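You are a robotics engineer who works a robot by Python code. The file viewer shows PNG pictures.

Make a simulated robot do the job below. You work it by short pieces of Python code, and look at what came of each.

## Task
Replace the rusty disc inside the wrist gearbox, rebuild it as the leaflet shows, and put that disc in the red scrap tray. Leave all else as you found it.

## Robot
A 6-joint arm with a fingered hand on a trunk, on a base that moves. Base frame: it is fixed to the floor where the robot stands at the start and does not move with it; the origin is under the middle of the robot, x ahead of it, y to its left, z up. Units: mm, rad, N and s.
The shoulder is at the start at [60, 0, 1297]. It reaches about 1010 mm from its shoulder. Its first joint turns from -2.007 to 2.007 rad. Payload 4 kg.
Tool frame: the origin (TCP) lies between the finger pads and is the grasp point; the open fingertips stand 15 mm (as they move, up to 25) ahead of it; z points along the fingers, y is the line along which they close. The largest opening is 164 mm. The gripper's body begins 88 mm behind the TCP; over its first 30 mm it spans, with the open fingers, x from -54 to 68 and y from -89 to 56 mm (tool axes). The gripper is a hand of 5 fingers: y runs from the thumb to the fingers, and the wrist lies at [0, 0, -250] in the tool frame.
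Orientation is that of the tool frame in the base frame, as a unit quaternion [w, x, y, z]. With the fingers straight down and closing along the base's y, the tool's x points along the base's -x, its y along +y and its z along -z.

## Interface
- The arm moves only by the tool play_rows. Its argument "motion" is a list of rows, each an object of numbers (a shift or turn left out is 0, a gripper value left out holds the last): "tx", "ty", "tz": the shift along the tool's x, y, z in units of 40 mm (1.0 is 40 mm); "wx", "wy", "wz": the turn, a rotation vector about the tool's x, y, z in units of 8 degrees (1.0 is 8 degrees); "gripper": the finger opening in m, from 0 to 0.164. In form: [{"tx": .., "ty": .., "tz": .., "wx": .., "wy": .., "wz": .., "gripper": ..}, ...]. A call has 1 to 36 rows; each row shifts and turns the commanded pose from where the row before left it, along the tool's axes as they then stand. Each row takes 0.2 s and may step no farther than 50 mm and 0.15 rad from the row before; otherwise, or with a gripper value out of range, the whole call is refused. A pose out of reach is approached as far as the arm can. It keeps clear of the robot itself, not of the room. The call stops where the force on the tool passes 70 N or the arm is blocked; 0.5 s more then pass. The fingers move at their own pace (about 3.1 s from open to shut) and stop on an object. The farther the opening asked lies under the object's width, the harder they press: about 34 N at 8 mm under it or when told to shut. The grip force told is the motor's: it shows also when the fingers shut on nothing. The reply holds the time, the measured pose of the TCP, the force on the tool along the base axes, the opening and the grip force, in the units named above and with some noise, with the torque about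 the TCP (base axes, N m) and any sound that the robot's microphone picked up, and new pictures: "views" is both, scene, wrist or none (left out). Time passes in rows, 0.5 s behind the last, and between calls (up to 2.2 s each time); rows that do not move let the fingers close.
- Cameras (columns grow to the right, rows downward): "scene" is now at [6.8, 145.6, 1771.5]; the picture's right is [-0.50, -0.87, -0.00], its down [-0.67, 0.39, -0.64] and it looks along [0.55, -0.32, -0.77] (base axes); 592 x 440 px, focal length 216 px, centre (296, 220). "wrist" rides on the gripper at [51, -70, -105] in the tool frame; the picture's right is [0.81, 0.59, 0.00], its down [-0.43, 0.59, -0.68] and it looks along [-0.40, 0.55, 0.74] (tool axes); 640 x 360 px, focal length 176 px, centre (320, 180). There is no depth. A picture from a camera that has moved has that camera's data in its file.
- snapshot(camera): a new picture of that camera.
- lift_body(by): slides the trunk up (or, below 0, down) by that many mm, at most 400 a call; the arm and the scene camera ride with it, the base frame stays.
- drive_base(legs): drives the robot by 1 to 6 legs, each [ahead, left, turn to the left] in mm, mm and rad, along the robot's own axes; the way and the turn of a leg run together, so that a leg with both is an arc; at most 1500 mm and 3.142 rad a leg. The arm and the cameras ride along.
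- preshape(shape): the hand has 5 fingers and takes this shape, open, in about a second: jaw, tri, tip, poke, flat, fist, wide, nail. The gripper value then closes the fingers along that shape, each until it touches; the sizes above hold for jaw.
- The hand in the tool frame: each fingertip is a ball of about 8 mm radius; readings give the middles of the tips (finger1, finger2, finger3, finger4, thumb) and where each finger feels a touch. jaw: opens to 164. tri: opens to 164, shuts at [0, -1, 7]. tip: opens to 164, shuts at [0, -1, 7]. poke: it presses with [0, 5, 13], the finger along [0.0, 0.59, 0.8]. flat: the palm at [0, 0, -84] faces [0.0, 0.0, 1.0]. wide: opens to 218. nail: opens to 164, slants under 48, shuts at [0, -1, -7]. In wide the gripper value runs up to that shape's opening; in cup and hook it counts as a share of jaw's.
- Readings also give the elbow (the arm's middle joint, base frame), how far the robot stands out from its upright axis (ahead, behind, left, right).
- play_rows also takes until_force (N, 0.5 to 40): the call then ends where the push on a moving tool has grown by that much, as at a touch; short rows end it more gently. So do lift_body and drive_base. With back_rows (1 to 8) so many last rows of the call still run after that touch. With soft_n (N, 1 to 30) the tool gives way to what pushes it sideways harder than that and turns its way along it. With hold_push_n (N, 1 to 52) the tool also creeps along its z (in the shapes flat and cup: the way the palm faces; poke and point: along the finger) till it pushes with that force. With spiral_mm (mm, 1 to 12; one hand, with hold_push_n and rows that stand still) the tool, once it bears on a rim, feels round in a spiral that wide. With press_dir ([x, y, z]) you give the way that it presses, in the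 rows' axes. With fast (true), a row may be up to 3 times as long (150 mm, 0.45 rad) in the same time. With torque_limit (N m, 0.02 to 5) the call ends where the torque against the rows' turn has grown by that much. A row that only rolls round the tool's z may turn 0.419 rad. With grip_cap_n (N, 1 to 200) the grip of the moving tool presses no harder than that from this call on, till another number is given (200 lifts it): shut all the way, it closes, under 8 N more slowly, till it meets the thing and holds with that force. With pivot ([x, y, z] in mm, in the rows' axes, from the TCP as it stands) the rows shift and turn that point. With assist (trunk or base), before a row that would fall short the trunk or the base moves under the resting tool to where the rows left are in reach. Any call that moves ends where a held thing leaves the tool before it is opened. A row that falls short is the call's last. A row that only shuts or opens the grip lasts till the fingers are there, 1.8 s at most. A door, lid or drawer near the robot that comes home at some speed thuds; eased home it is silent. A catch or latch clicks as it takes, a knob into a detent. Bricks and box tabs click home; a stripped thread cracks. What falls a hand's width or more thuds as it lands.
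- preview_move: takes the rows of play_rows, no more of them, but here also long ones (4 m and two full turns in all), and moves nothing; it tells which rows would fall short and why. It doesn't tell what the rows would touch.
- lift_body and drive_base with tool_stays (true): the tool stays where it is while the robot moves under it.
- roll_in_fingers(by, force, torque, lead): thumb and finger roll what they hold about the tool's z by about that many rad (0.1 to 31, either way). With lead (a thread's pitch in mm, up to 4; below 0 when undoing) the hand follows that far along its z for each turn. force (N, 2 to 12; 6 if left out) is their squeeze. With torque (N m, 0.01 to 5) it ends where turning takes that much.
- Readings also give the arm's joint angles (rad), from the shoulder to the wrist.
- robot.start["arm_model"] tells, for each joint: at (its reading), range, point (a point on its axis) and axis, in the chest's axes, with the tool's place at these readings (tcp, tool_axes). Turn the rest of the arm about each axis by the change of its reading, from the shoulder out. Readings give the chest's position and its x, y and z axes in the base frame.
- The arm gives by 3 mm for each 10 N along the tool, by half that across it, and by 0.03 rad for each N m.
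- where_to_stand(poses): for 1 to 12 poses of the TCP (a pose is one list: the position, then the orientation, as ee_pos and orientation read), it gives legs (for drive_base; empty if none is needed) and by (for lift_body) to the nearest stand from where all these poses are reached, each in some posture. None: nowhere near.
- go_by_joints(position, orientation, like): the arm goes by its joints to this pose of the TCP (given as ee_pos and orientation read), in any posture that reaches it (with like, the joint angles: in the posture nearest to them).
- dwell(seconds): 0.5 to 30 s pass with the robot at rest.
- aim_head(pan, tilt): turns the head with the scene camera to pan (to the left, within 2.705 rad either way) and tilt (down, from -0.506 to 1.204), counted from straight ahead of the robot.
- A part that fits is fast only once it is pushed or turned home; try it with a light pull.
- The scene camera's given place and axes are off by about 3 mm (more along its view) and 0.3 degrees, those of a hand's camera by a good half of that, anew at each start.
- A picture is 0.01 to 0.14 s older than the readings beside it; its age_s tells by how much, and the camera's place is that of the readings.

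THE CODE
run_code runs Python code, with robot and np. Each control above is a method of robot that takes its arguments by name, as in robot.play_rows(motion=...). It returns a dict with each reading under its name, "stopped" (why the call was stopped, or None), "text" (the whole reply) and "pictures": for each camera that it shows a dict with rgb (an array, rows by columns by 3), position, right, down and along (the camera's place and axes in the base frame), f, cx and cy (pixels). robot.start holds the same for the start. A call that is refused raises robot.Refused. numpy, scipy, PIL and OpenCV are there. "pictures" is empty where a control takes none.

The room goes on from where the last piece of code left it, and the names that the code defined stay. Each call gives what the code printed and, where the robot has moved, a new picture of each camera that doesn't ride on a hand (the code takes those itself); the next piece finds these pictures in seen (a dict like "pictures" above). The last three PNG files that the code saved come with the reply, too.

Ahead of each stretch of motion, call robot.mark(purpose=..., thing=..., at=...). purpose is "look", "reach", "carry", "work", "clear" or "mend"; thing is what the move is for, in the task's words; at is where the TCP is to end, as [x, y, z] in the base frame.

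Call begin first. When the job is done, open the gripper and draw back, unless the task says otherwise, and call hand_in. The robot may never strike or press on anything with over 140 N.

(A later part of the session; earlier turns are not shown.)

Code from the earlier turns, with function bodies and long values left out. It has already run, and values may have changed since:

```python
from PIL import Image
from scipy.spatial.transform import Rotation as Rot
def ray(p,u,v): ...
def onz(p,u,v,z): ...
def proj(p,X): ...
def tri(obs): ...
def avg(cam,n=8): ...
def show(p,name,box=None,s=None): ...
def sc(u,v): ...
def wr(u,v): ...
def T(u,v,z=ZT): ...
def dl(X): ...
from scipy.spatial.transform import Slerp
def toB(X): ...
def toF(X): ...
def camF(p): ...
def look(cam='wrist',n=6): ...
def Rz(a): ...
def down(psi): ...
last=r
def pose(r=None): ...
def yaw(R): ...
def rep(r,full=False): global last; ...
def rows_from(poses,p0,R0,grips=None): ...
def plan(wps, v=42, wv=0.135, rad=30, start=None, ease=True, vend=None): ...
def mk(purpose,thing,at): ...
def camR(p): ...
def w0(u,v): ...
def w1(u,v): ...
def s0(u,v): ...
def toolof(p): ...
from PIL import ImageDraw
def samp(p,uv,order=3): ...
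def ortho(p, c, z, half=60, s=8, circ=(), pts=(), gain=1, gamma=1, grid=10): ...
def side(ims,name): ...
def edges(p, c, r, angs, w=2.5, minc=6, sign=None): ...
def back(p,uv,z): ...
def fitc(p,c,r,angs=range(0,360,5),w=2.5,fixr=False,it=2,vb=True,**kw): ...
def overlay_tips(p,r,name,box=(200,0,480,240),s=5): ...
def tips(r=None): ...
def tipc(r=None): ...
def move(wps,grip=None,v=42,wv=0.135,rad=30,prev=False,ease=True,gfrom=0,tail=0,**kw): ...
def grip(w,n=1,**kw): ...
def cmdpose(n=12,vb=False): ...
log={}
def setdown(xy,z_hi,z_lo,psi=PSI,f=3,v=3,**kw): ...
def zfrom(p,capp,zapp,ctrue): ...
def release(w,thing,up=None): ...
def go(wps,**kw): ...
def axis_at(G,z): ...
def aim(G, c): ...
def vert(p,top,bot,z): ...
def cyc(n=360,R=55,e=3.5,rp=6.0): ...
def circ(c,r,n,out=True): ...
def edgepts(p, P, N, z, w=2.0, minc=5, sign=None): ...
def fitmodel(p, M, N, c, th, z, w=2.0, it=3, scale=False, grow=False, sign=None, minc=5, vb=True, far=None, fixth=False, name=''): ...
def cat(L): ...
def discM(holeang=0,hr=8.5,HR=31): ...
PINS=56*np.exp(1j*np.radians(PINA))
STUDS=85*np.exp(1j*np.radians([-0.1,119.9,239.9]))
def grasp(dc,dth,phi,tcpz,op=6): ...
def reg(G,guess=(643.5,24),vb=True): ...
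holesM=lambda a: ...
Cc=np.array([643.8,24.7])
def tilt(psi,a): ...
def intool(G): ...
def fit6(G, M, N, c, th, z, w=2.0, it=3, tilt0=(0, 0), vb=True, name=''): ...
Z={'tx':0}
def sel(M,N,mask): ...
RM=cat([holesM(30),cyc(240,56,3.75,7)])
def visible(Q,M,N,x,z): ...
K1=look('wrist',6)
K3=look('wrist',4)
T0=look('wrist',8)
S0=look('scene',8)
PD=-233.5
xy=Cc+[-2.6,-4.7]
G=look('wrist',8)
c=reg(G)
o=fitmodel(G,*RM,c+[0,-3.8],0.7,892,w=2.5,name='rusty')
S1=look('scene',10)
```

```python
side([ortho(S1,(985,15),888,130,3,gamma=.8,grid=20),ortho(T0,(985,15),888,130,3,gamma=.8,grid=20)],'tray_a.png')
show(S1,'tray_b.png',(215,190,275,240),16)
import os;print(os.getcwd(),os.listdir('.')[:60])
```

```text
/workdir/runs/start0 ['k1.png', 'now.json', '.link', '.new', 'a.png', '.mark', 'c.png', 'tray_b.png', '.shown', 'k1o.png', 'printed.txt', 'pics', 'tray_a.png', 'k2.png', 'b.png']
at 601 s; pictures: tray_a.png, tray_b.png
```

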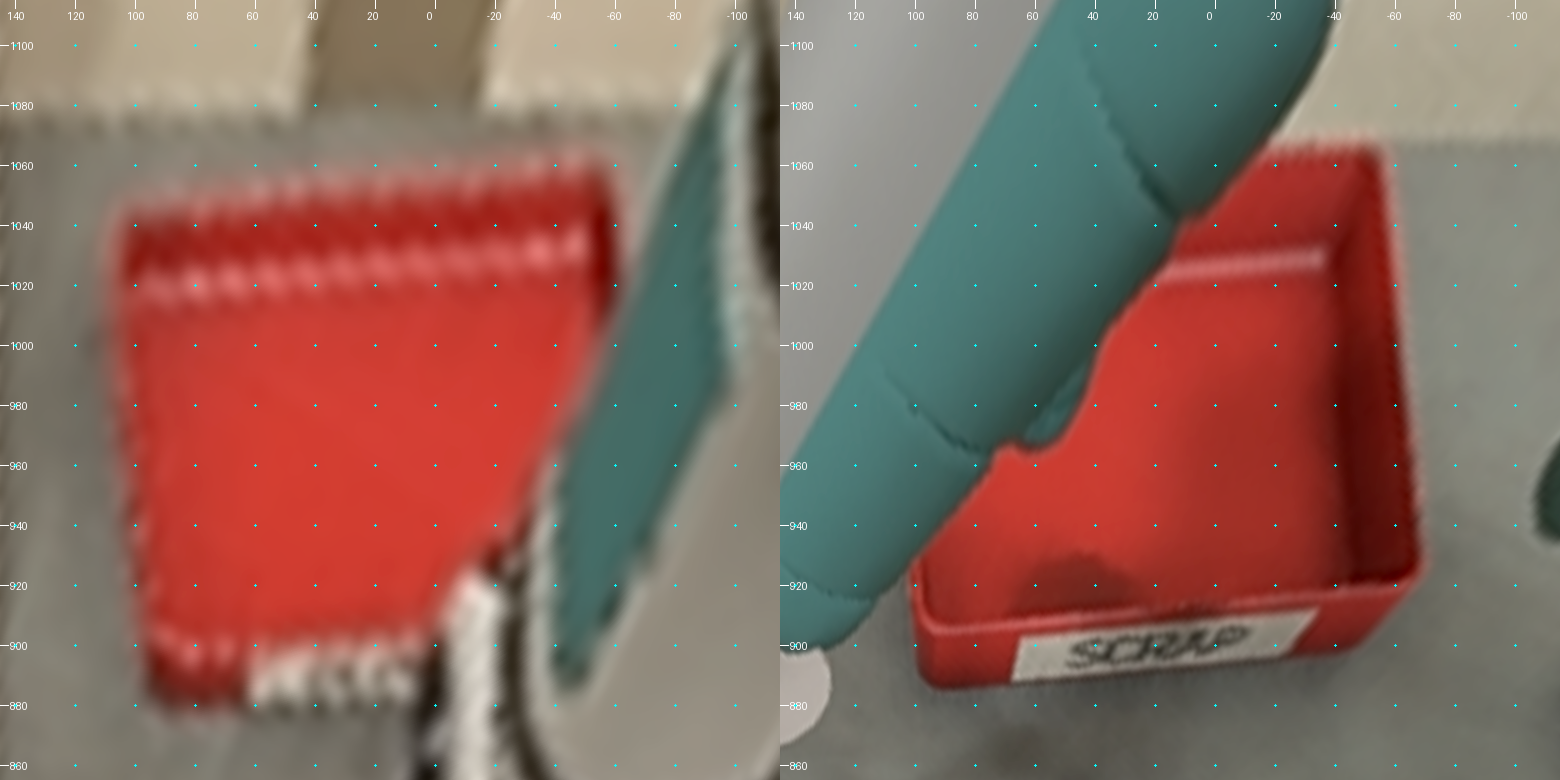

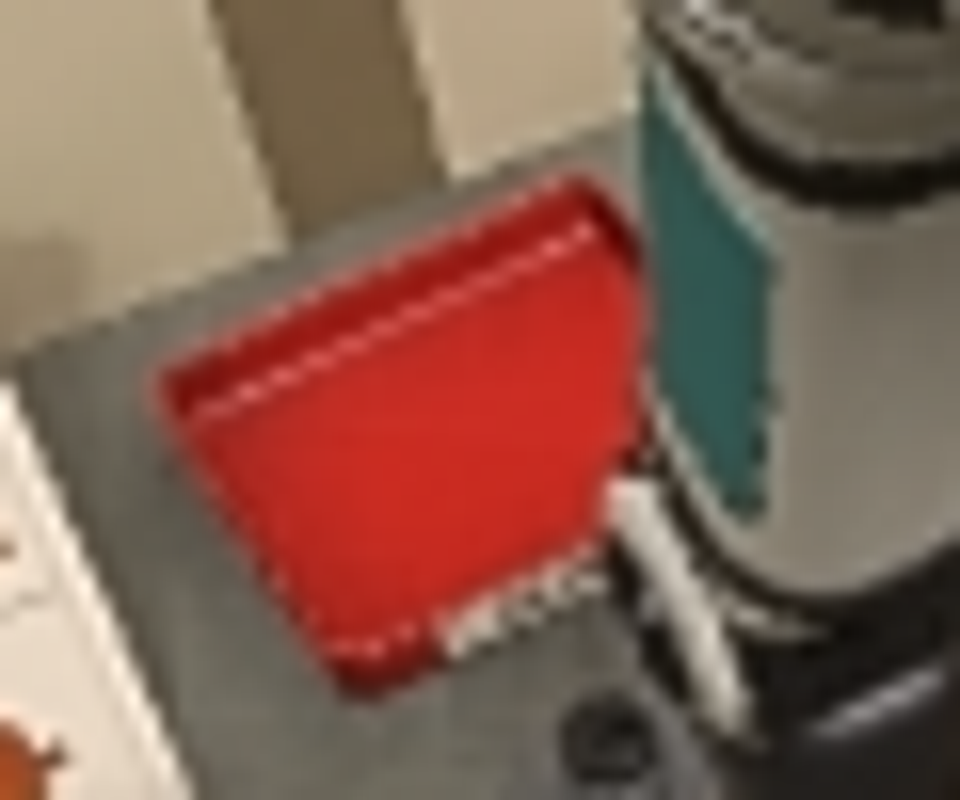

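```python
def pics(x):
    return [y for y in (x if isinstance(x,tuple) else [x]) if isinstance(y,dict) and 'rgb' in y]
for k in log: 
    for y in pics(log[k]): print(k,y['position'].round(0),y['along'].round(2),y['rgb'].shape)
ims=[]
for g in [K3,T0,pics(log['hub_rel'])[0] if pics(log['hub_rel']) else K1]:
    ims.append(ortho(g,(985,15),890,110,2.5,gamma=.8,grid=20))
side(ims,'tray_c.png')
```

```text
cap_grip [ 577.   76. 1051.] [ 0.53 -0.42 -0.74] (360, 640, 3)
cap_set [735. -53. 982.] [ 0.53 -0.42 -0.74] (360, 640, 3)
cap_rel [735. -53. 982.] [ 0.54 -0.42 -0.74] (360, 640, 3)
nutB_off [ 764.  -53. 1064.] [-0.26  0.62 -0.74] (360, 640, 3)
nutB_set [726. 221. 982.] [ 0.53 -0.42 -0.74] (360, 640, 3)
nutB_rel [726. 221. 982.] [ 0.53 -0.42 -0.74] (360, 640, 3)
nutL_rel [725. 283. 983.] [ 0.53 -0.42 -0.73] (360, 640, 3)
nutR_rel [727. 345. 983.] [ 0.53 -0.42 -0.74] (360, 640, 3)
cover_grip [ 574.   74. 1040.] [ 0.55 -0.4  -0.74] (360, 640, 3)
cover_rel [ 630. -358.  993.] [ 0.55 -0.4  -0.74] (360, 640, 3)
inside0 [ 577.   73. 1072.] [ 0.55 -0.4  -0.74] (360, 640, 3)
inside1 [ 574.   74. 1028.] [ 0.55 -0.4  -0.74] (360, 640, 3)
ring_grip [ 574.   74. 1028.] [ 0.55 -0.4  -0.74] (360, 640, 3)
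ring_rel [ 534. -178. 1005.] [ 0.55 -0.4  -0.74] (360, 640, 3)
inside2 [ 572.   74. 1068.] [ 0.55 -0.4  -0.74] (360, 640, 3)
bear_grip [ 574.   74. 1037.] [ 0.55 -0.4  -0.74] (360, 640, 3)
bear_up [ 574.   75. 1061.] [ 0.55 -0.4  -0.74] (360, 640, 3)
bear_rel [ 681. -121.  980.] [ 0.55 -0.4  -0.74] (360, 640, 3)
inside3 [ 575.   73. 1067.] [ 0.55 -0.4  -0.74] (360, 640, 3)
hub_grip [ 574.   74. 1043.] [ 0.55 -0.4  -0.74] (360, 640, 3)
hub_up [ 573.   75. 1076.] [ 0.55 -0.4  -0.74] (360, 640, 3)
hub_setpic [ 738.   91. 1021.] [ 0.55 -0.4  -0.74] (360, 640, 3)
hub_rel [ 737.   91. 1020.] [ 0.55 -0.4  -0.74] (360, 640, 3)
inside4 [ 574.   74. 1068.] [ 0.55 -0.4  -0.74] (360, 640, 3)
blue0 [ 631.  -55. 1039.] [ 0.08  0.68 -0.73] (360, 640, 3)
blue_grip [ 630.  -55. 1015.] [ 0.1   0.66 -0.75] (360, 640, 3)
blue_fell [ 733.  216. 1075.] [-0.47  0.46 -0.75] (360, 640, 3)
cam0 [ 565.   -8. 1051.] [ 0.62  0.28 -0.73] (360, 640, 3)
cam_grip [565. -10. 997.] [ 0.6   0.31 -0.74] (360, 640, 3)
cam_up [ 566.  -10. 1012.] [ 0.6   0.31 -0.74] (360, 640, 3)
cam_set [ 741.   96. 1021.] [ 0.53 -0.42 -0.74] (360, 640, 3)
cam_rel [ 741.   95. 1021.] [ 0.53 -0.42 -0.74] (360, 640, 3)
tray0 [ 734.  100. 1091.] [ 0.47 -0.49 -0.73] (360, 640, 3)
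scene_tray [ 183.  158. 1771.] [ 0.55 -0.32 -0.77] (440, 592, 3)
rust0 [ 727.   20. 1040.] [-0.68 -0.01 -0.73] (360, 640, 3)
scene_tray1 [ 183.  158. 1771.] [ 0.55 -0.32 -0.77] (440, 592, 3)
at 601 s; pictures: tray_c.png
```

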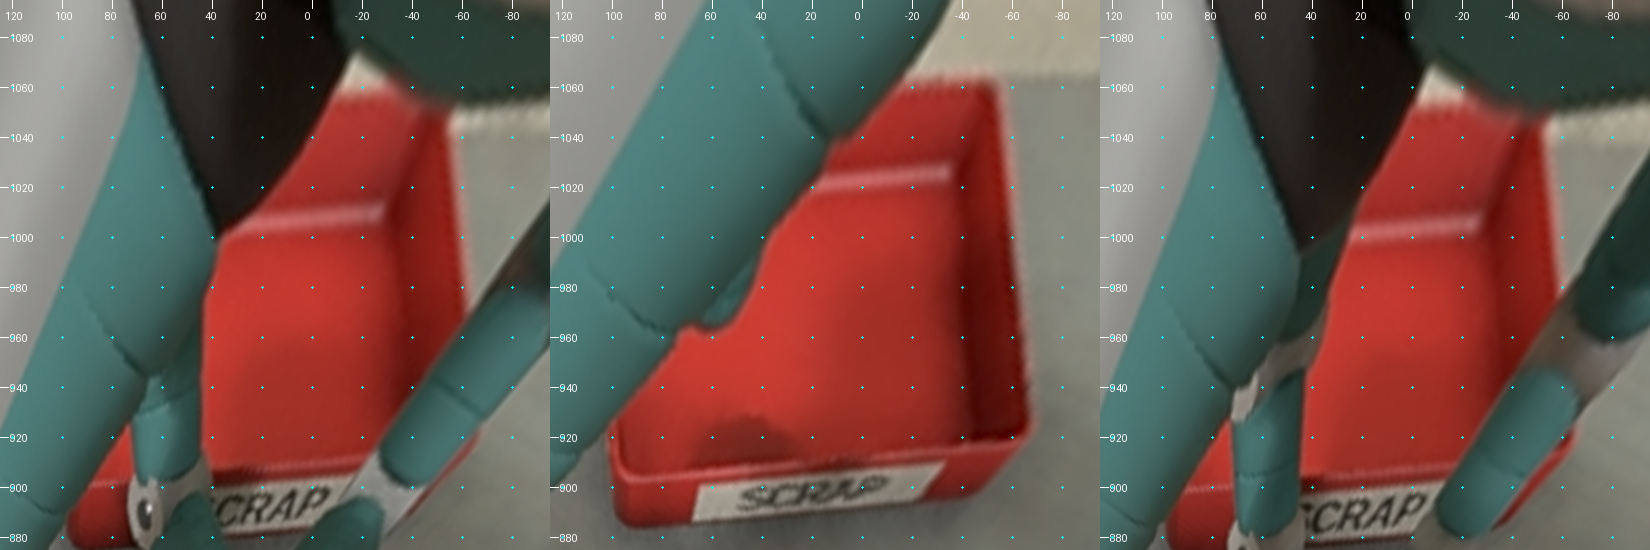

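```python
TR=dict(c=np.array([987.,22]),W=168,D=150,H=887,a=np.radians(5.3))
def traydist(P,r):
    q=(P[...,:2]-TR['c'])@np.array([[np.cos(TR['a']),-np.sin(TR['a'])],[np.sin(TR['a']),np.cos(TR['a'])]])
    e=abs(q)-np.array([TR['D']/2-1.5-6,TR['W']/2-1.5-6])
    sd=np.linalg.norm(np.maximum(e,0),axis=-1)+np.minimum(e.max(-1),0)-6
    h=np.maximum(abs(sd)-1.5,0)
    return np.hypot(h,np.maximum(P[...,2]-TR['H'],0))-r
def handpts(rho,idle):
    P=[];R=[]
    for a,pts in [(36,None),(-36,None),(180,None),(108,1),(-108,1)]:
        if pts is None: pts=[(rho,7,8),(rho+6,-16,11),(76,-49,12)]
        else: pts=[(94,5,8),(89,-18,11),(76,-48,12)] if idle==0 else ([(106,-1,8),(96,-23,11),(79,-51,12)] if idle==1 else [(117,-8,8),(103,-29,11),(82,-55,12)])
        u=np.array([np.sin(np.radians(a)),np.cos(np.radians(a))])
        for A,B in zip(pts[:-1],pts[1:]):
            for s in np.linspace(0,1,5):
                x=np.array(A)*(1-s)+np.array(B)*s;P.append([*(x[0]*u),x[1]]);R.append(x[2])
    return np.array(P),np.array(R)
HP=[handpts(57,0),handpts(60,1),handpts(62,2)]
HPp=np.vstack([h[0] for h in HP]);HPr=np.concatenate([h[1] for h in HP])
an=np.radians(np.arange(0,360,10));DP=np.stack([53*np.cos(an),53*np.sin(an)-2.8,np.full(36,15)],1)
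HPp=np.vstack([HPp,DP]);HPr=np.r_[HPr,np.zeros(36)]
res=[]
for psi in range(-260,-30,5):
    R=down(psi);Q=HPp@R.T;best=[]
    for d in range(966,1006,2):
        for l in range(-8,54,2):
            cl=min(traydist(Q+[d,l,z],HPr).min() for z in (878,886,895))
            best.append((cl,d,l))
    b=max(best);b2=max(x for x in best if x[1]<=976);res.append((psi,b,b2))
for x in res:
    if x[1][0]>-2: print(x[0],np.round(x[1],1),np.round(x[2],1))
def pv(p,R):
    p0,R0=cmdpose();rows=rows_from([(np.array([*p0[:2],990.]),R0),((np.array([*p0[:2],990.])+np.array([*p[:2],990]))/2,Slerp([0,1],Rot.from_matrix([R0,R]))(.5).as_matrix()),(np.array([*p[:2],940.]),R),(np.array(p,float),R)],p0,R0)
    return robot.preview_move(motion=rows)['text'][:420]
print(pv([975,38,878],down(-130)))
print(pv([990,38,878],down(-220)))
```

```text
-255 [ -1.5 982.   52. ] [ -5.9 976.   52. ]
-250 [ -1.7 984.   46. ] [ -6.9 966.   -6. ]
-225 [9.00e-01 9.94e+02 4.80e+01] [ -5.4 966.   24. ]
-220 [  4.1 994.   42. ] [ -7.8 966.   -8. ]
-215 [   1.4 1000.    42. ] [ -7.8 966.   34. ]
-190 [ -1.8 980.   18. ] [ -4.2 976.   32. ]
-185 [-3.00e-01  9.82e+02  2.20e+01] [ -4.9 974.   52. ]
-180 [5.00e-01 9.84e+02 2.40e+01] [ -4.4 976.   52. ]
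-175 [  1. 988.  10.] [ -6. 976.  52.]
-170 [7.0e-01 9.9e+02 1.4e+01] [ -6.1 972.    4. ]
-165 [-2.00e-01  9.92e+02  1.80e+01] [ -6.2 974.   20. ]
-160 [ -1.7 994.   24. ] [ -4.9 966.   28. ]
-150 [-4.00e-01  9.66e+02  1.40e+01] [-4.00e-01  9.66e+02  1.40e+01]
-135 [  1.1 980.   40. ] [7.00e-01 9.76e+02 4.00e+01]
-130 [  4.4 976.   40. ] [  4.4 976.   40. ]
-125 [  1.5 976.   38. ] [  1.5 976.   38. ]
-100 [ -1.6 986.   46. ] [ -6.4 966.    4. ]
-95 [ -1.8 986.   52. ] [ -5.1 966.   -8. ]
-75 [ -1.5 992.   -8. ] [ -6. 968.   2.]
-70 [ -1.7 990.   -2. ] [ -7.5 968.    6. ]
-45 [ 9.0e-01  9.8e+02 -4.0e+00] [ -1.2 976.   12. ]
-40 [  4.1 980.    2. ] [  1.9 976.    4. ]
-35 [  1.4 974.    2. ] [  1.4 974.    2. ]
every row is in reach
fingertips at the last pose, as now bent (base frame): [[1002.0, -236.0, 885.0], [977.0, -345.0, 870.0], [914.0, -380.0, 870.0], [807.0, -341.0, 887.0], [892.0, -265.0, 871.0]]
would fall short: row 4 (row 4: the arm is stretched; short by 62.0 mm and 0.0 rad; the last pose is in reach with the trunk moved by -100.0 mm; with assist the robot looks for a place from which the rows are in reach)
fingertips at the last pose, as now bent (base frame): [[1019.0, -405.0, 886.0], [910.0, -380.0, 871.0], [876.0, -317.0, 871.0], [914.0, -211.0, 887.0], [990.0, -296.0, 871.0]]
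at 601 s; pictures: scene
```

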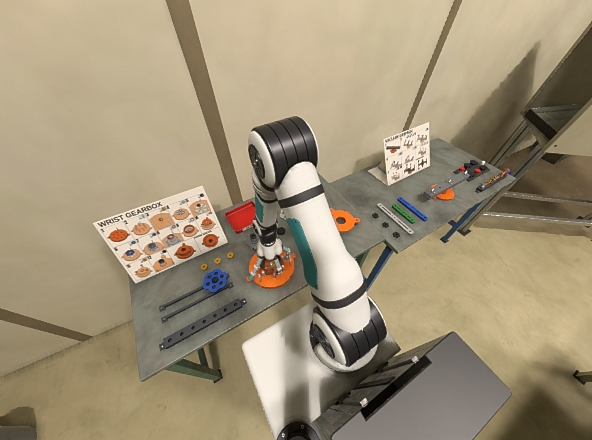

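```python
h=grasp(complex(*(o['c']-c)),o['th'],216.5,897);print([np.round(x,1) for x in h])
xy=aim(G,c+[h[0].real,h[0].imag])
mk('reach','rusty disc',[*xy,897])
r=move([([*xy,926],down(PD)),([*xy,901],down(PD))],v=5,ease=False,until_force=4,rad=4)
tipc();cmdpose(vb=True)
G1=look('wrist',6);show(G1,'r1.png',(160,30,480,290),4)
c1=reg(G1);o1=fitmodel(G1,*RM,c1+[0,-3.8],0.7,892,w=2.5,name='rusty');print('tool-centre',toolof(G1)[0]-[*c1,0])
```

```text
[np.complex128(-2.3-5j), np.float64(56.8), array([  7.,   1., -22.]), array([6.2, 3.9, 5.3]), array([ 3. , 56.6, 33. ]), array([40.3, -2. ])]
  off [ 2.03 -1.29] aim [643.04  18.7 ] camz-cmdz -0.8
t 603.3 p [643.2  18.2 901.8] yaw 126.5 z [-0.001 -0.004 -1.   ] F [-0.  -0.2 -0.4] M [ 0.02 -0.    0.01] w 107.1 gf 0.0 stop None
    joints allow a turn about the tool's z of: [0.524, -5.585]
  tips centre [644.18  18.66] dia 107.7 z [894.9 894.1 894.9]
  cmd [643.16  18.58 901.14] yaw 126.5 [ 3.0e-04 -1.2e-03 -1.0e+00] meas-cmd [ 0.  -0.3  0.7]
pins c [643.39  23.66] th 0.11 s 1.0000 g -0.57 n 97 inl 57 med 0.43 z 913.5 
rusty c [644.15  19.67] th 0.93 s 1.0000 g 0.00 n 378 inl 226 med 0.40 z 892 
tool-centre [ -2.77727411  -4.77489395 900.0727362 ]
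at 603 s; pictures: scene, r1.png
```

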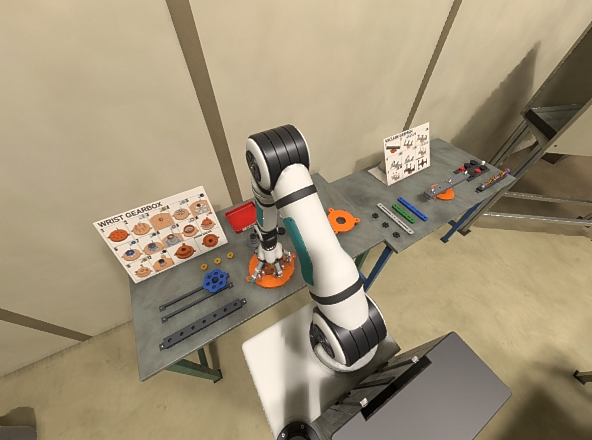

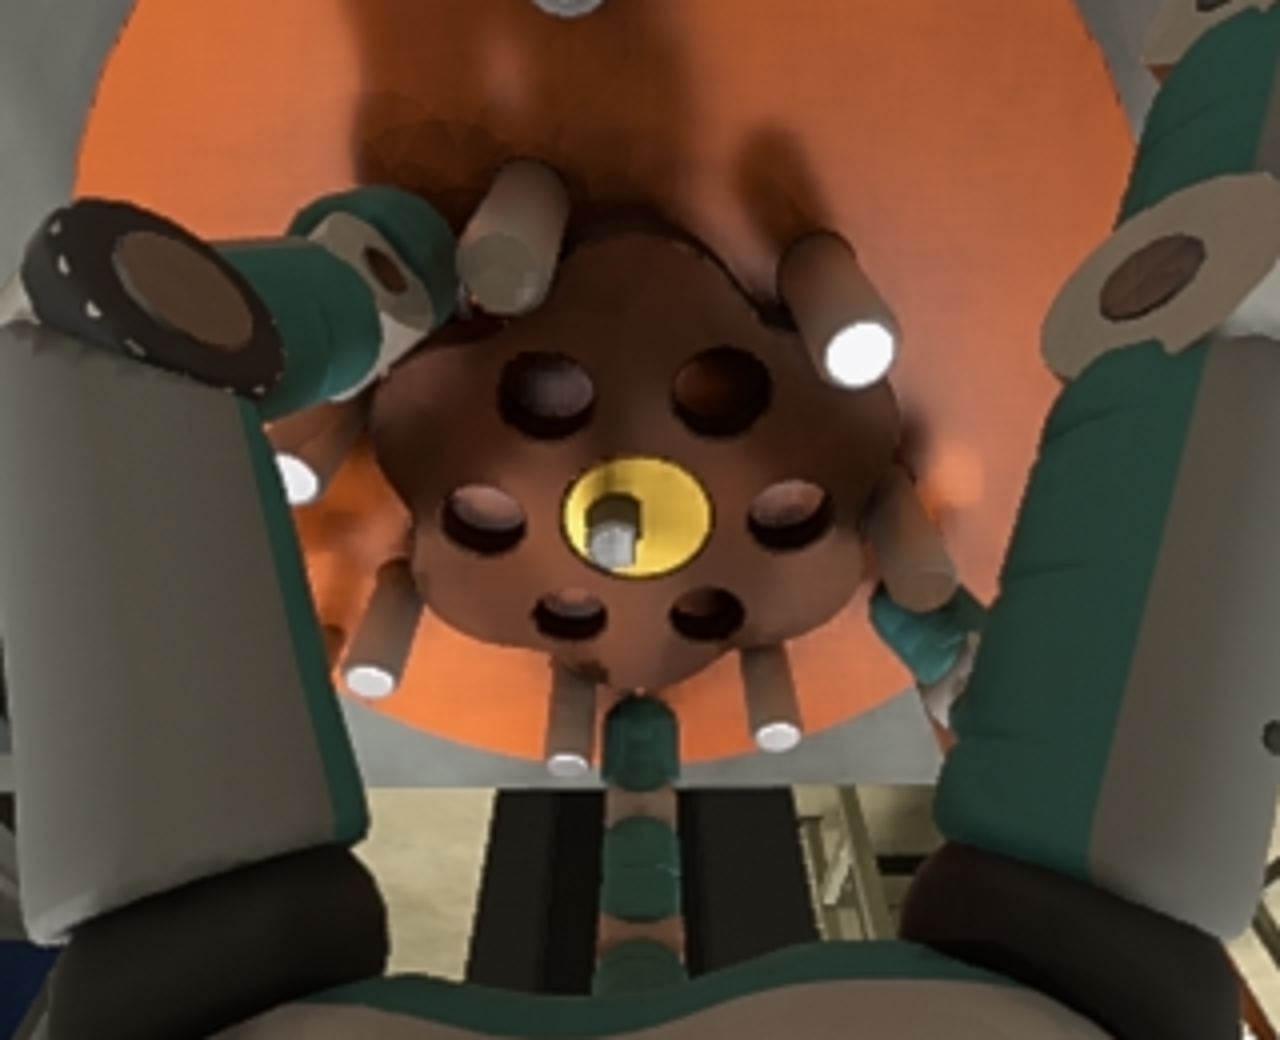

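```python
r=rep(robot.play_rows(motion=[Z]*5+[{'gripper':0.084}]+[Z]*3,hold_push_n=10,grip_cap_n=12))
print(np.array(last['fingertips']));tipc();cmdpose(vb=True)
G2=look('wrist',8);show(G2,'r2.png',(160,30,480,290),4)
c2=reg(G2);o2=fitmodel(G2,*RM,c2+[0,-3.8],0.7,892,w=2.5,name='rusty');print('tool-centre',toolof(G2)[0]-[*c2,0])
log['rust_grip']=(G2,dict(last))
```

```text
t 605.6 p [643.5  18.3 898. ] yaw 126.3 z [-0.006 -0.007 -1.   ] F [ 0.  -1.5  8.3] M [ 0.04  0.09 -0.06] w 89.3 gf 12.0 stop None
    mean force: [-0.55, -0.15, 8.15]
    touch: [-, [28.7, 40.2, 8.4], [-32.3, 41.8, 9.3], -, [-1.0, -49.8, 8.2]]
    joints allow a turn about the tool's z of: [0.524, -5.585]
[[ 98.4 -32.2   1.1]
 [ 30.3  41.5   6.2]
 [-31.5  43.9   6. ]
 [-99.9 -33.6   0.9]
 [  0.2 -51.    6.1]]
  tips centre [641.35  19.54] dia 88.0 z [892.2 892.3 891.5]
  cmd [642.99  18.54 893.64] yaw 126.5 [ 7.0e-04  1.2e-03 -1.0e+00] meas-cmd [ 0.5 -0.2  4.4]
pins c [644.36  23.69] th 0.21 s 1.0000 g -0.29 n 88 inl 54 med 0.38 z 913.5 
rusty c [644.67  19.98] th 1.87 s 1.0000 g 0.00 n 372 inl 211 med 0.43 z 892 
tool-centre [ -3.17309712  -5.77541084 895.48767246]
at 606 s; pictures: scene, r2.png
```

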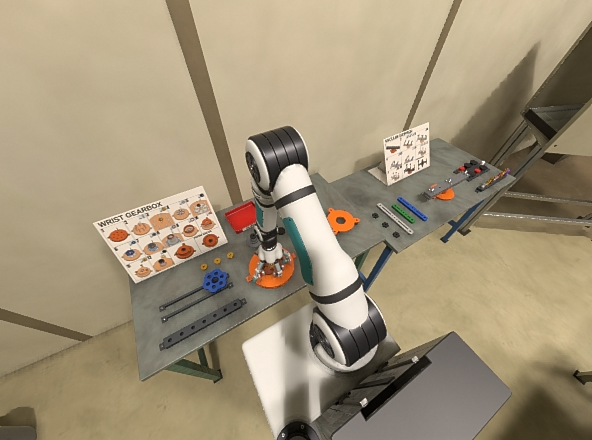

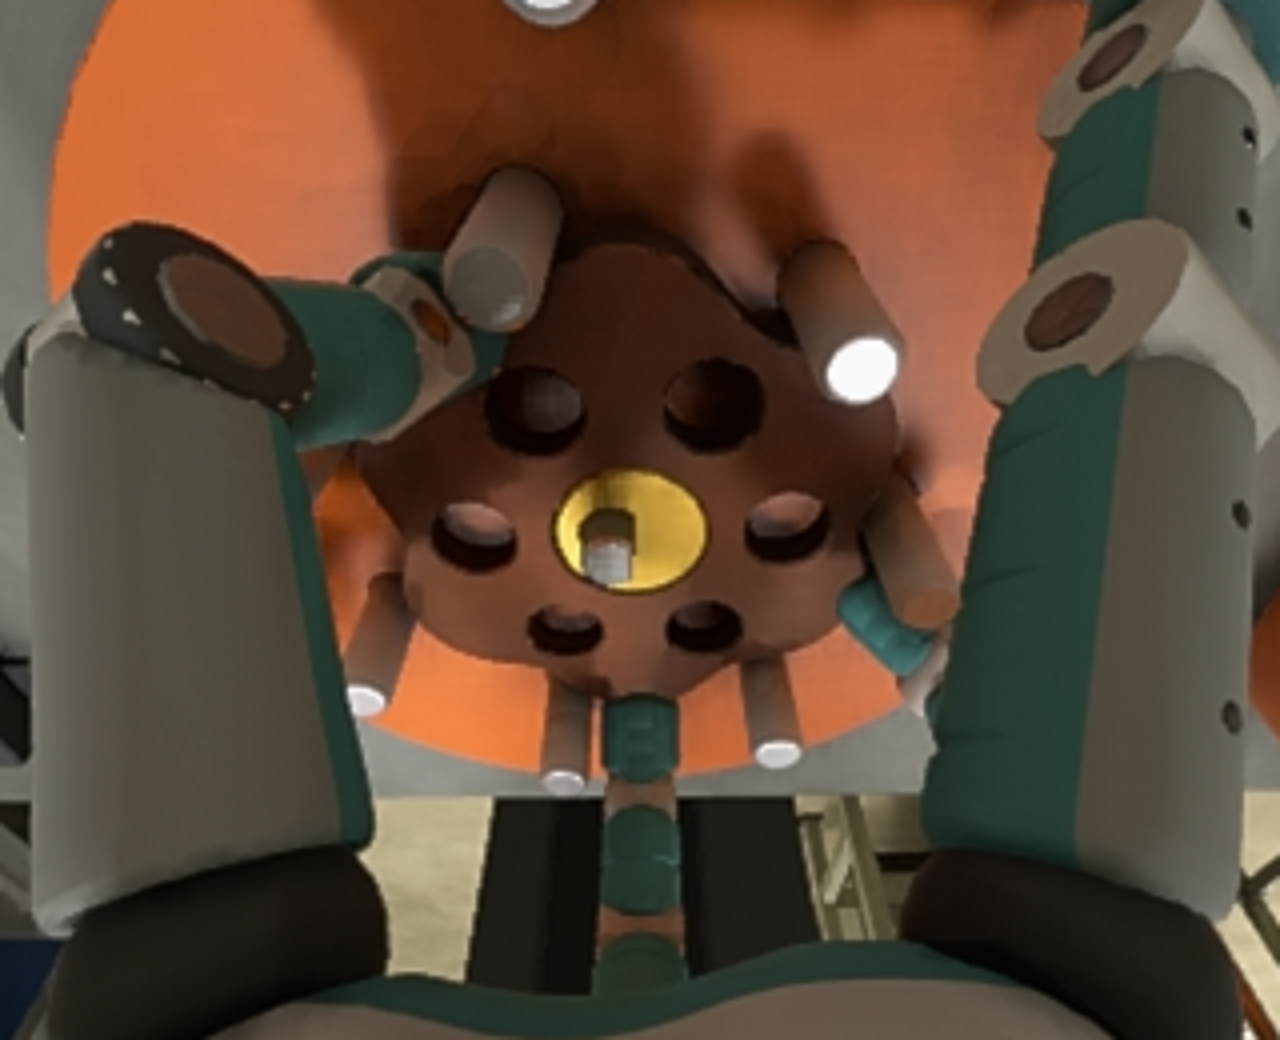

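```python
p0,_=cmdpose();xy=p0[:2]
mk('carry','rusty disc',[976,40,878])
r=move([([*xy,905],down(PD))],v=4,ease=False,tail=2)
print(np.array(last['fingertips']));tipc();cmdpose(vb=True)
G3=look('wrist',8);show(G3,'r3.png',(160,30,480,290),4)
def discfit(G,z=None,c=None,th=None,name='',w=3.):
    x=fit6(G,*RM,c,th,z,w=w,name=name);p,R=toolof(G)
    print('   in tool: centre',(R.T@(x[:3]-p)).round(2),'normal',(R.T@Rot.from_rotvec([x[4],x[5],0]).apply([0,0,-1.])).round(3));return x
discfit(G2,892,o2['c'],1.8,'gripped')
x=discfit(G3,898,o2['c'],1.8,'lifted')
```

```text
t 606.8 p [644.1  18.  903.2] yaw 126.6 z [-0.004 -0.005 -1.   ] F [-1.6 -1.6  6.8] M [-0.05  0.09  0.  ] w 82.6 gf 10.6 stop stopped in row 3: the force on the tool passed its limit at 117 N (the readings are from after the stop); the commanded pose is now the measured one
    touch: [-, [27.2, 42.1, 14.2], [-30.4, 41.0, 13.8], -, [-4.0, -50.0, 14.3]]
    joints allow a turn about the tool's z of: [0.349, -5.585]
    stops so far: 1, the hardest at 117 N
    stopped in row 3: the force on the tool passed its limit at 117 N (the readings are from after the stop); the commanded pose is now the measured one
[[ 95.  -31.2   2.8]
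 [ 29.9  39.5   5.8]
 [-28.6  41.8   6.1]
 [-94.2 -31.2   2.8]
 [ -0.7 -47.5   5.9]]
  tips centre [642.43  17.79] dia 81.9 z [897.7 897.3 897. ]
  cmd [643.29  18.84 900.81] yaw 126.5 [-0.0035 -0.0058 -1.    ] meas-cmd [ 0.9 -0.9  2.4]
gripped c [643.79  20.04 891.07] th 1.97 tilt [-0.01  0.04] n 374 inl 230
   in tool: centre [-0.19 -3.38  4.39] normal [-0.004 -0.006  1.   ]
lifted c [644.55  19.04 891.8 ] th 3.05 tilt [-0.11  2.95] n 362 inl 188
   in tool: centre [-0.46 -3.74 10.6 ] normal [-0.034  0.037  0.999]
at 607 s; hardest force stop 117 N; pictures: scene, r3.png
```

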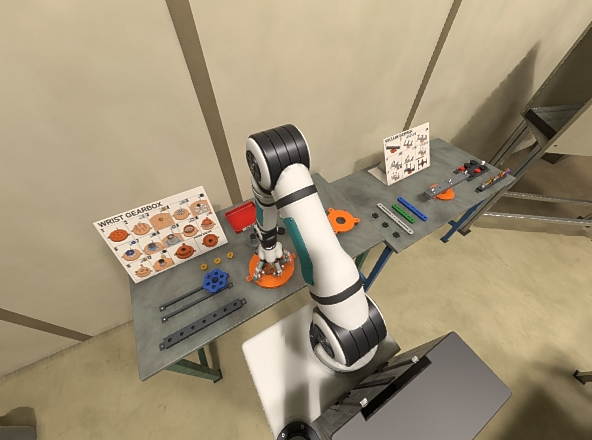

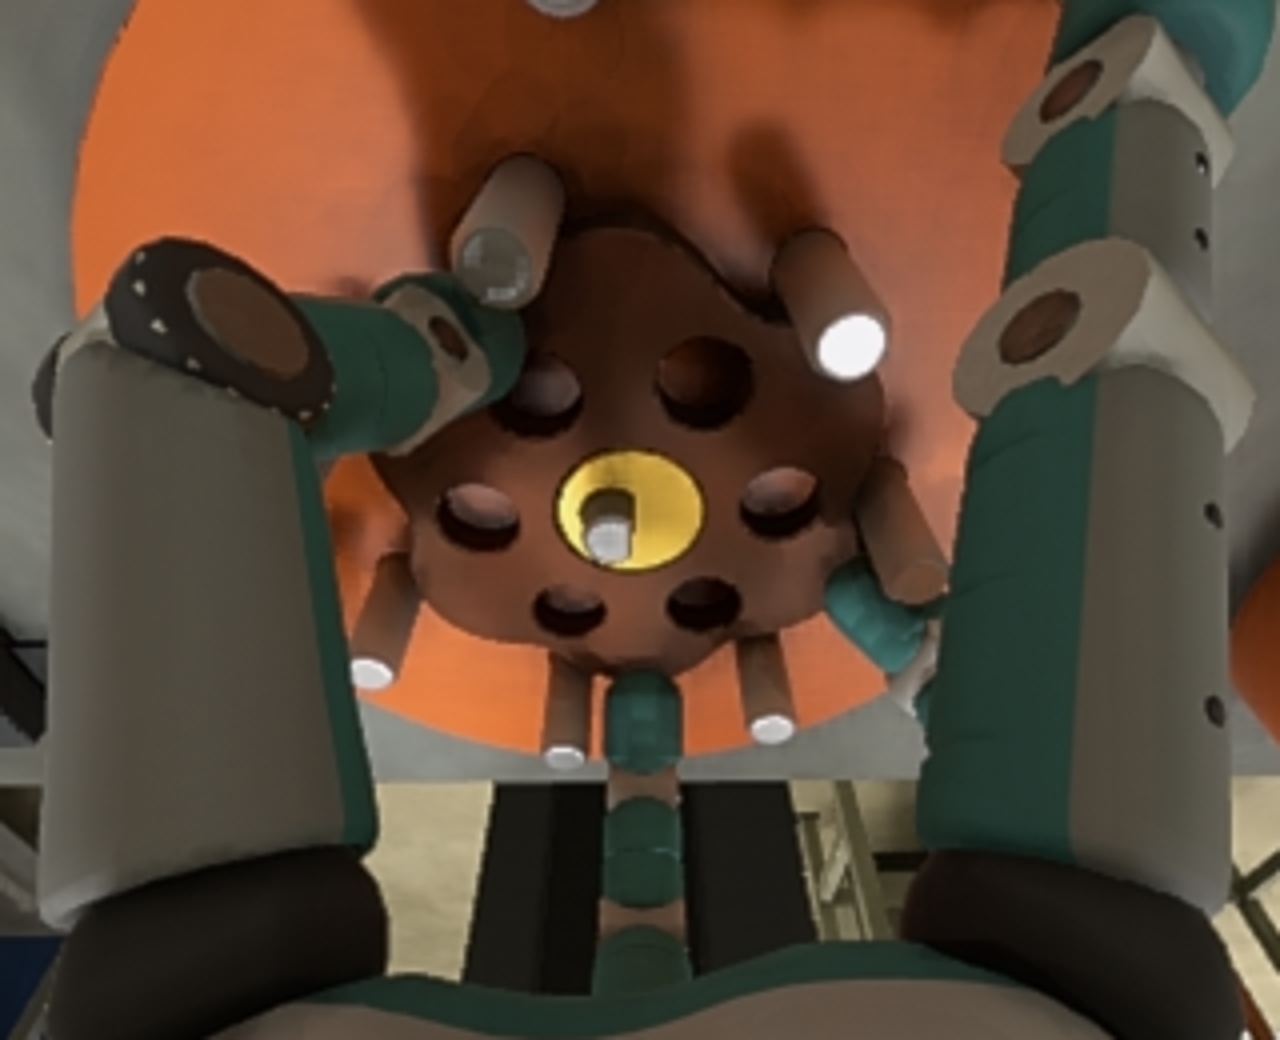

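```python
rs=[robot.snapshot(camera='wrist') for i in range(12)]
print(rs[0].keys());print(rs[0]['text']);print(rs[1]['text'][:900])
print([np.round(x,1) for x in grasp(3.6j,30.8,119,906)])
Gq=look('wrist',16)
im=Image.fromarray(np.clip(255*(Gq['rgb']/255.)**.6,0,255).astype(np.uint8))
side([im.crop((290,175,350,235)).resize((720,720),Image.BICUBIC),im.crop((350,150,410,210)).resize((720,720),Image.BICUBIC)],'q1.png')
im2=Image.fromarray(np.clip(255*(G2['rgb']/255.)**.6,0,255).astype(np.uint8));im1=Image.fromarray(np.clip(255*(G1['rgb']/255.)**.6,0,255).astype(np.uint8))
side([im2.crop((290,175,350,235)).resize((720,720),Image.BICUBIC),im2.crop((350,150,410,210)).resize((720,720),Image.BICUBIC)],'q2.png')
side([im1.crop((290,175,350,235)).resize((720,720),Image.BICUBIC),im1.crop((350,150,410,210)).resize((720,720),Image.BICUBIC)],'q3.png')
```

```text
dict_keys(['stopped', 'text', 'taken', 'pictures'])
taken
taken
[np.complex128(-2+6.7j), np.float64(56.4), array([ 0., -3., 13.]), array([4.7, 8.3, 6.5]), array([28.7, 33.3, 59.1]), array([9.9, 8.3])]
at 607 s; pictures: q1.png, q2.png, q3.png
```

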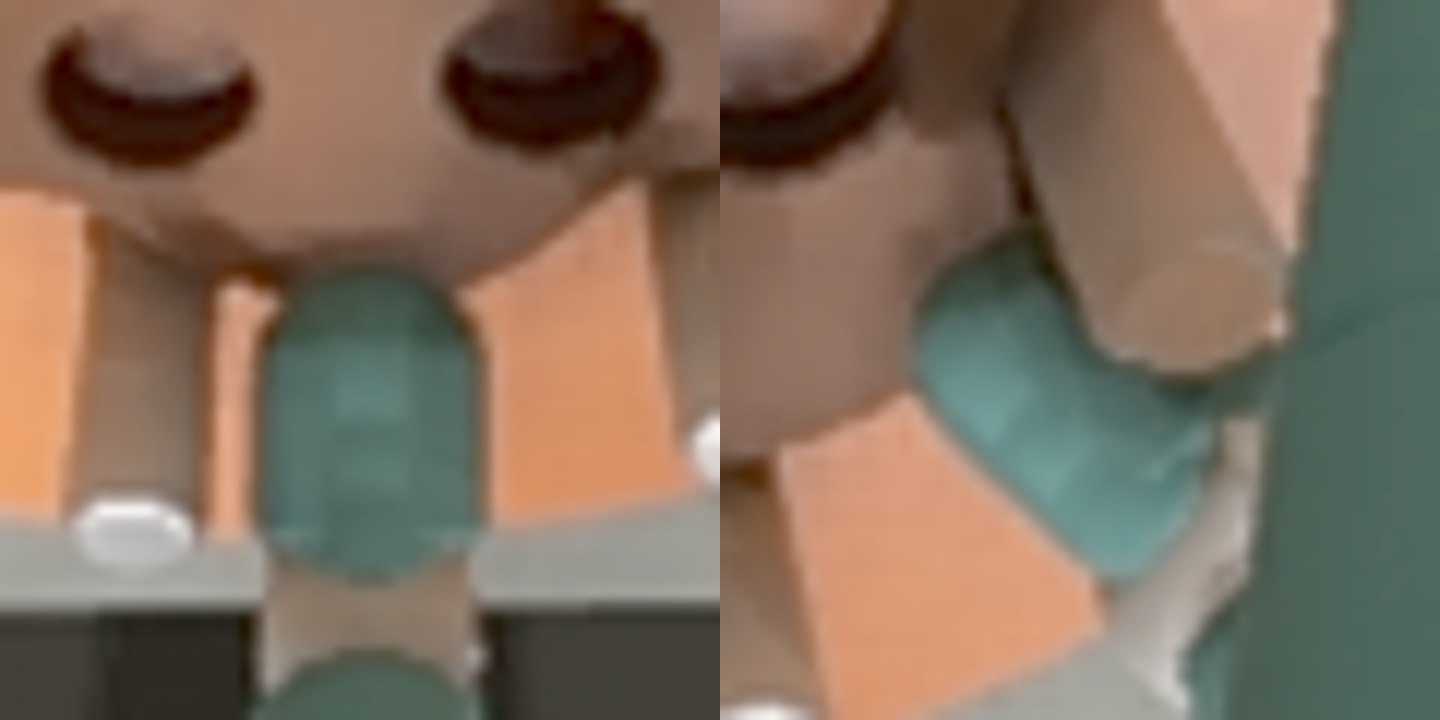

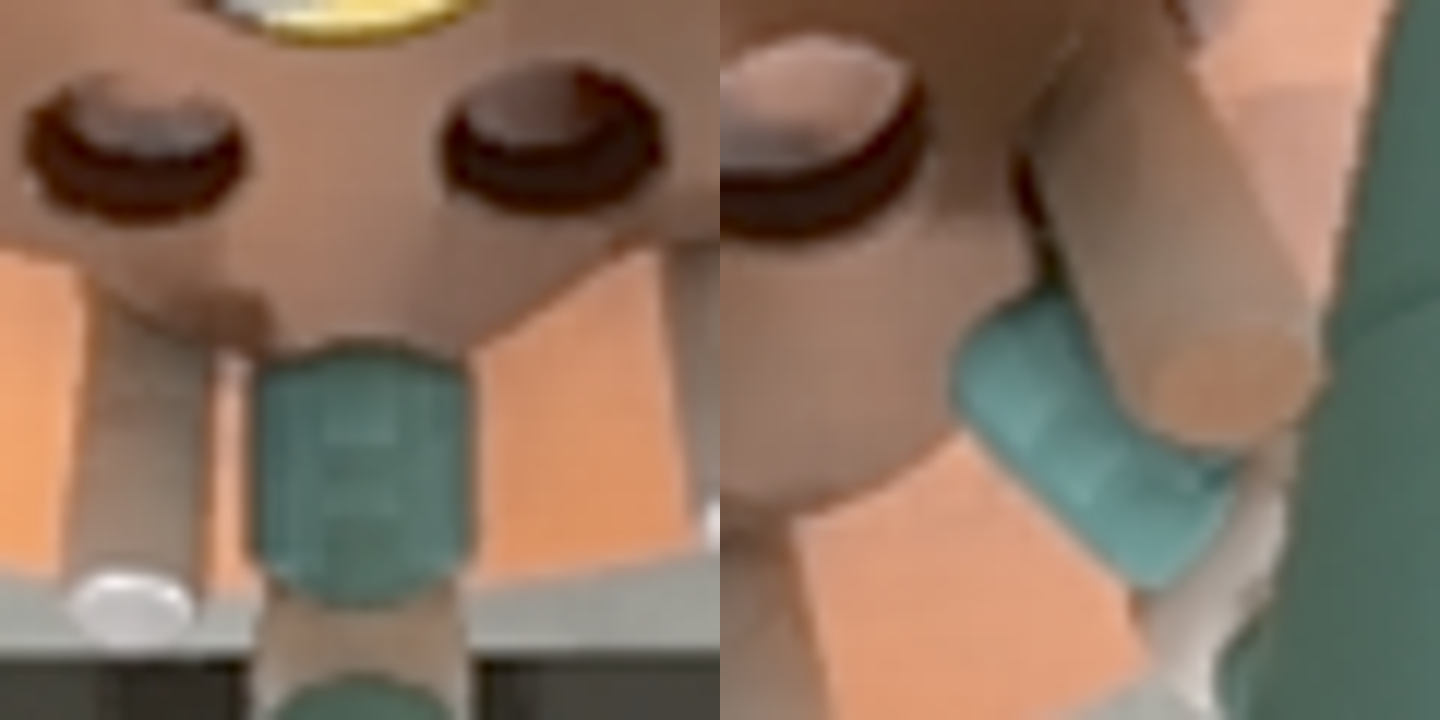

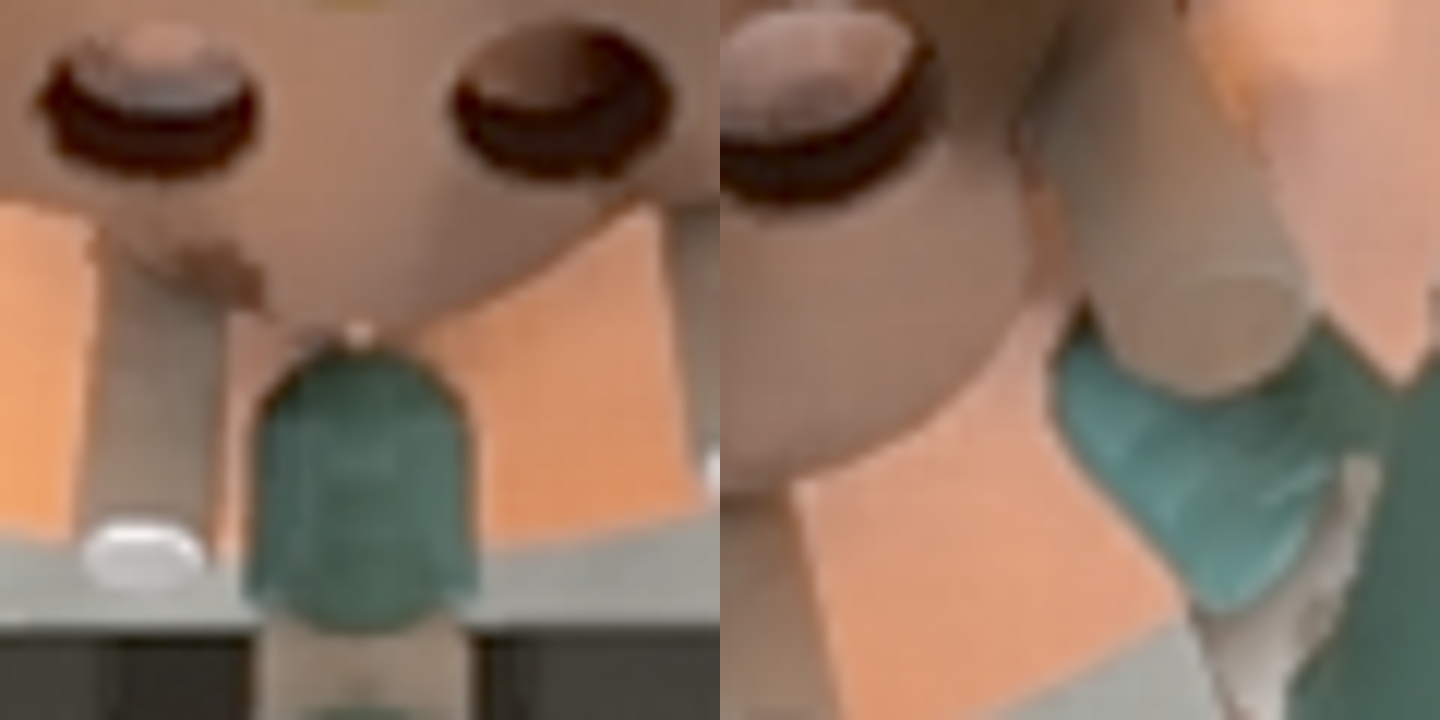

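```python
def overlay(G,x,ft,c,half=22,s=24,gamma=.6):
    p,R=toolof(G);T=np.array([p+R@np.array(t) for t in ft])
    P=complex(x[0],x[1])+RM[0]*np.exp(1j*x[3])
    im=ortho(G,c,x[2],half,s,gamma=gamma,grid=5,pts=[(q.real,q.imag) for q in P])
    dr=ImageDraw.Draw(im)
    for t in T[[1,2,4]]:
        v=t-G['position'];v/=np.linalg.norm(v);a=np.cross(v,[0,0,1]);a/=np.linalg.norm(a);b=np.cross(v,a)
        Q=np.array([t+8*(np.cos(u)*a+np.sin(u)*b) for u in np.linspace(0,2*np.pi,40)])
        Q=G['position']+(Q-G['position'])*((x[2]-G['position'][2])/(Q[:,2]-G['position'][2]))[:,None]
        dr.line([((c[1]-q[1]+half)*s,(c[0]-q[0]+half)*s) for q in Q],fill='yellow')
        X,Y=(c[1]-t[1]+half)*s,(c[0]-t[0]+half)*s;dr.ellipse([X-4,Y-4,X+4,Y+4],fill='yellow')
    return im
x2=fit6(G2,*RM,o2['c'],1.8,892,w=3.);x3=fit6(Gq,*RM,o2['c'],3,892,w=2.);x1=fit6(G1,*RM,o1['c'],1,892,w=2.)
ft1=[[110.3,-34.8,-7.7],[35.8,49.5,7.1],[-36.3,48.8,7.8],[-110.8,-35.7,-8.6],[-.1,-62.9,6.7]]
side([overlay(G1,x1,ft1,(590,18),20,13),overlay(G2,x2,log['rust_grip'][1]['fingertips'],(590,18),20,13),overlay(Gq,x3,last['fingertips'],(590,18),20,13)],'q1.png')
side([overlay(G1,x1,ft1,(622,-32),20,13),overlay(G2,x2,log['rust_grip'][1]['fingertips'],(622,-32),20,13),overlay(Gq,x3,last['fingertips'],(622,-32),20,13)],'q2.png')
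side([ortho(G1,(655,12),x1[2],50,8,gamma=.5,grid=10),ortho(G1,(655,12),x1[2]-8,50,8,gamma=.5,grid=10,pts=[(q.real,q.imag) for q in complex(x1[0],x1[1])+RM[0]*np.exp(1j*x1[3])])],'q3.png')
```

```text
c [643.79  20.04 891.07] th 1.97 tilt [-0.01  0.04] n 374 inl 230
 c [644.91  18.88 891.33] th 3.78 tilt [-0.06  0.13] n 354 inl 220
 c [643.53  19.75 891.28] th 1.06 tilt [-0.02  0.02] n 379 inl 232
at 607 s; pictures: q1.png, q2.png, q3.png
```

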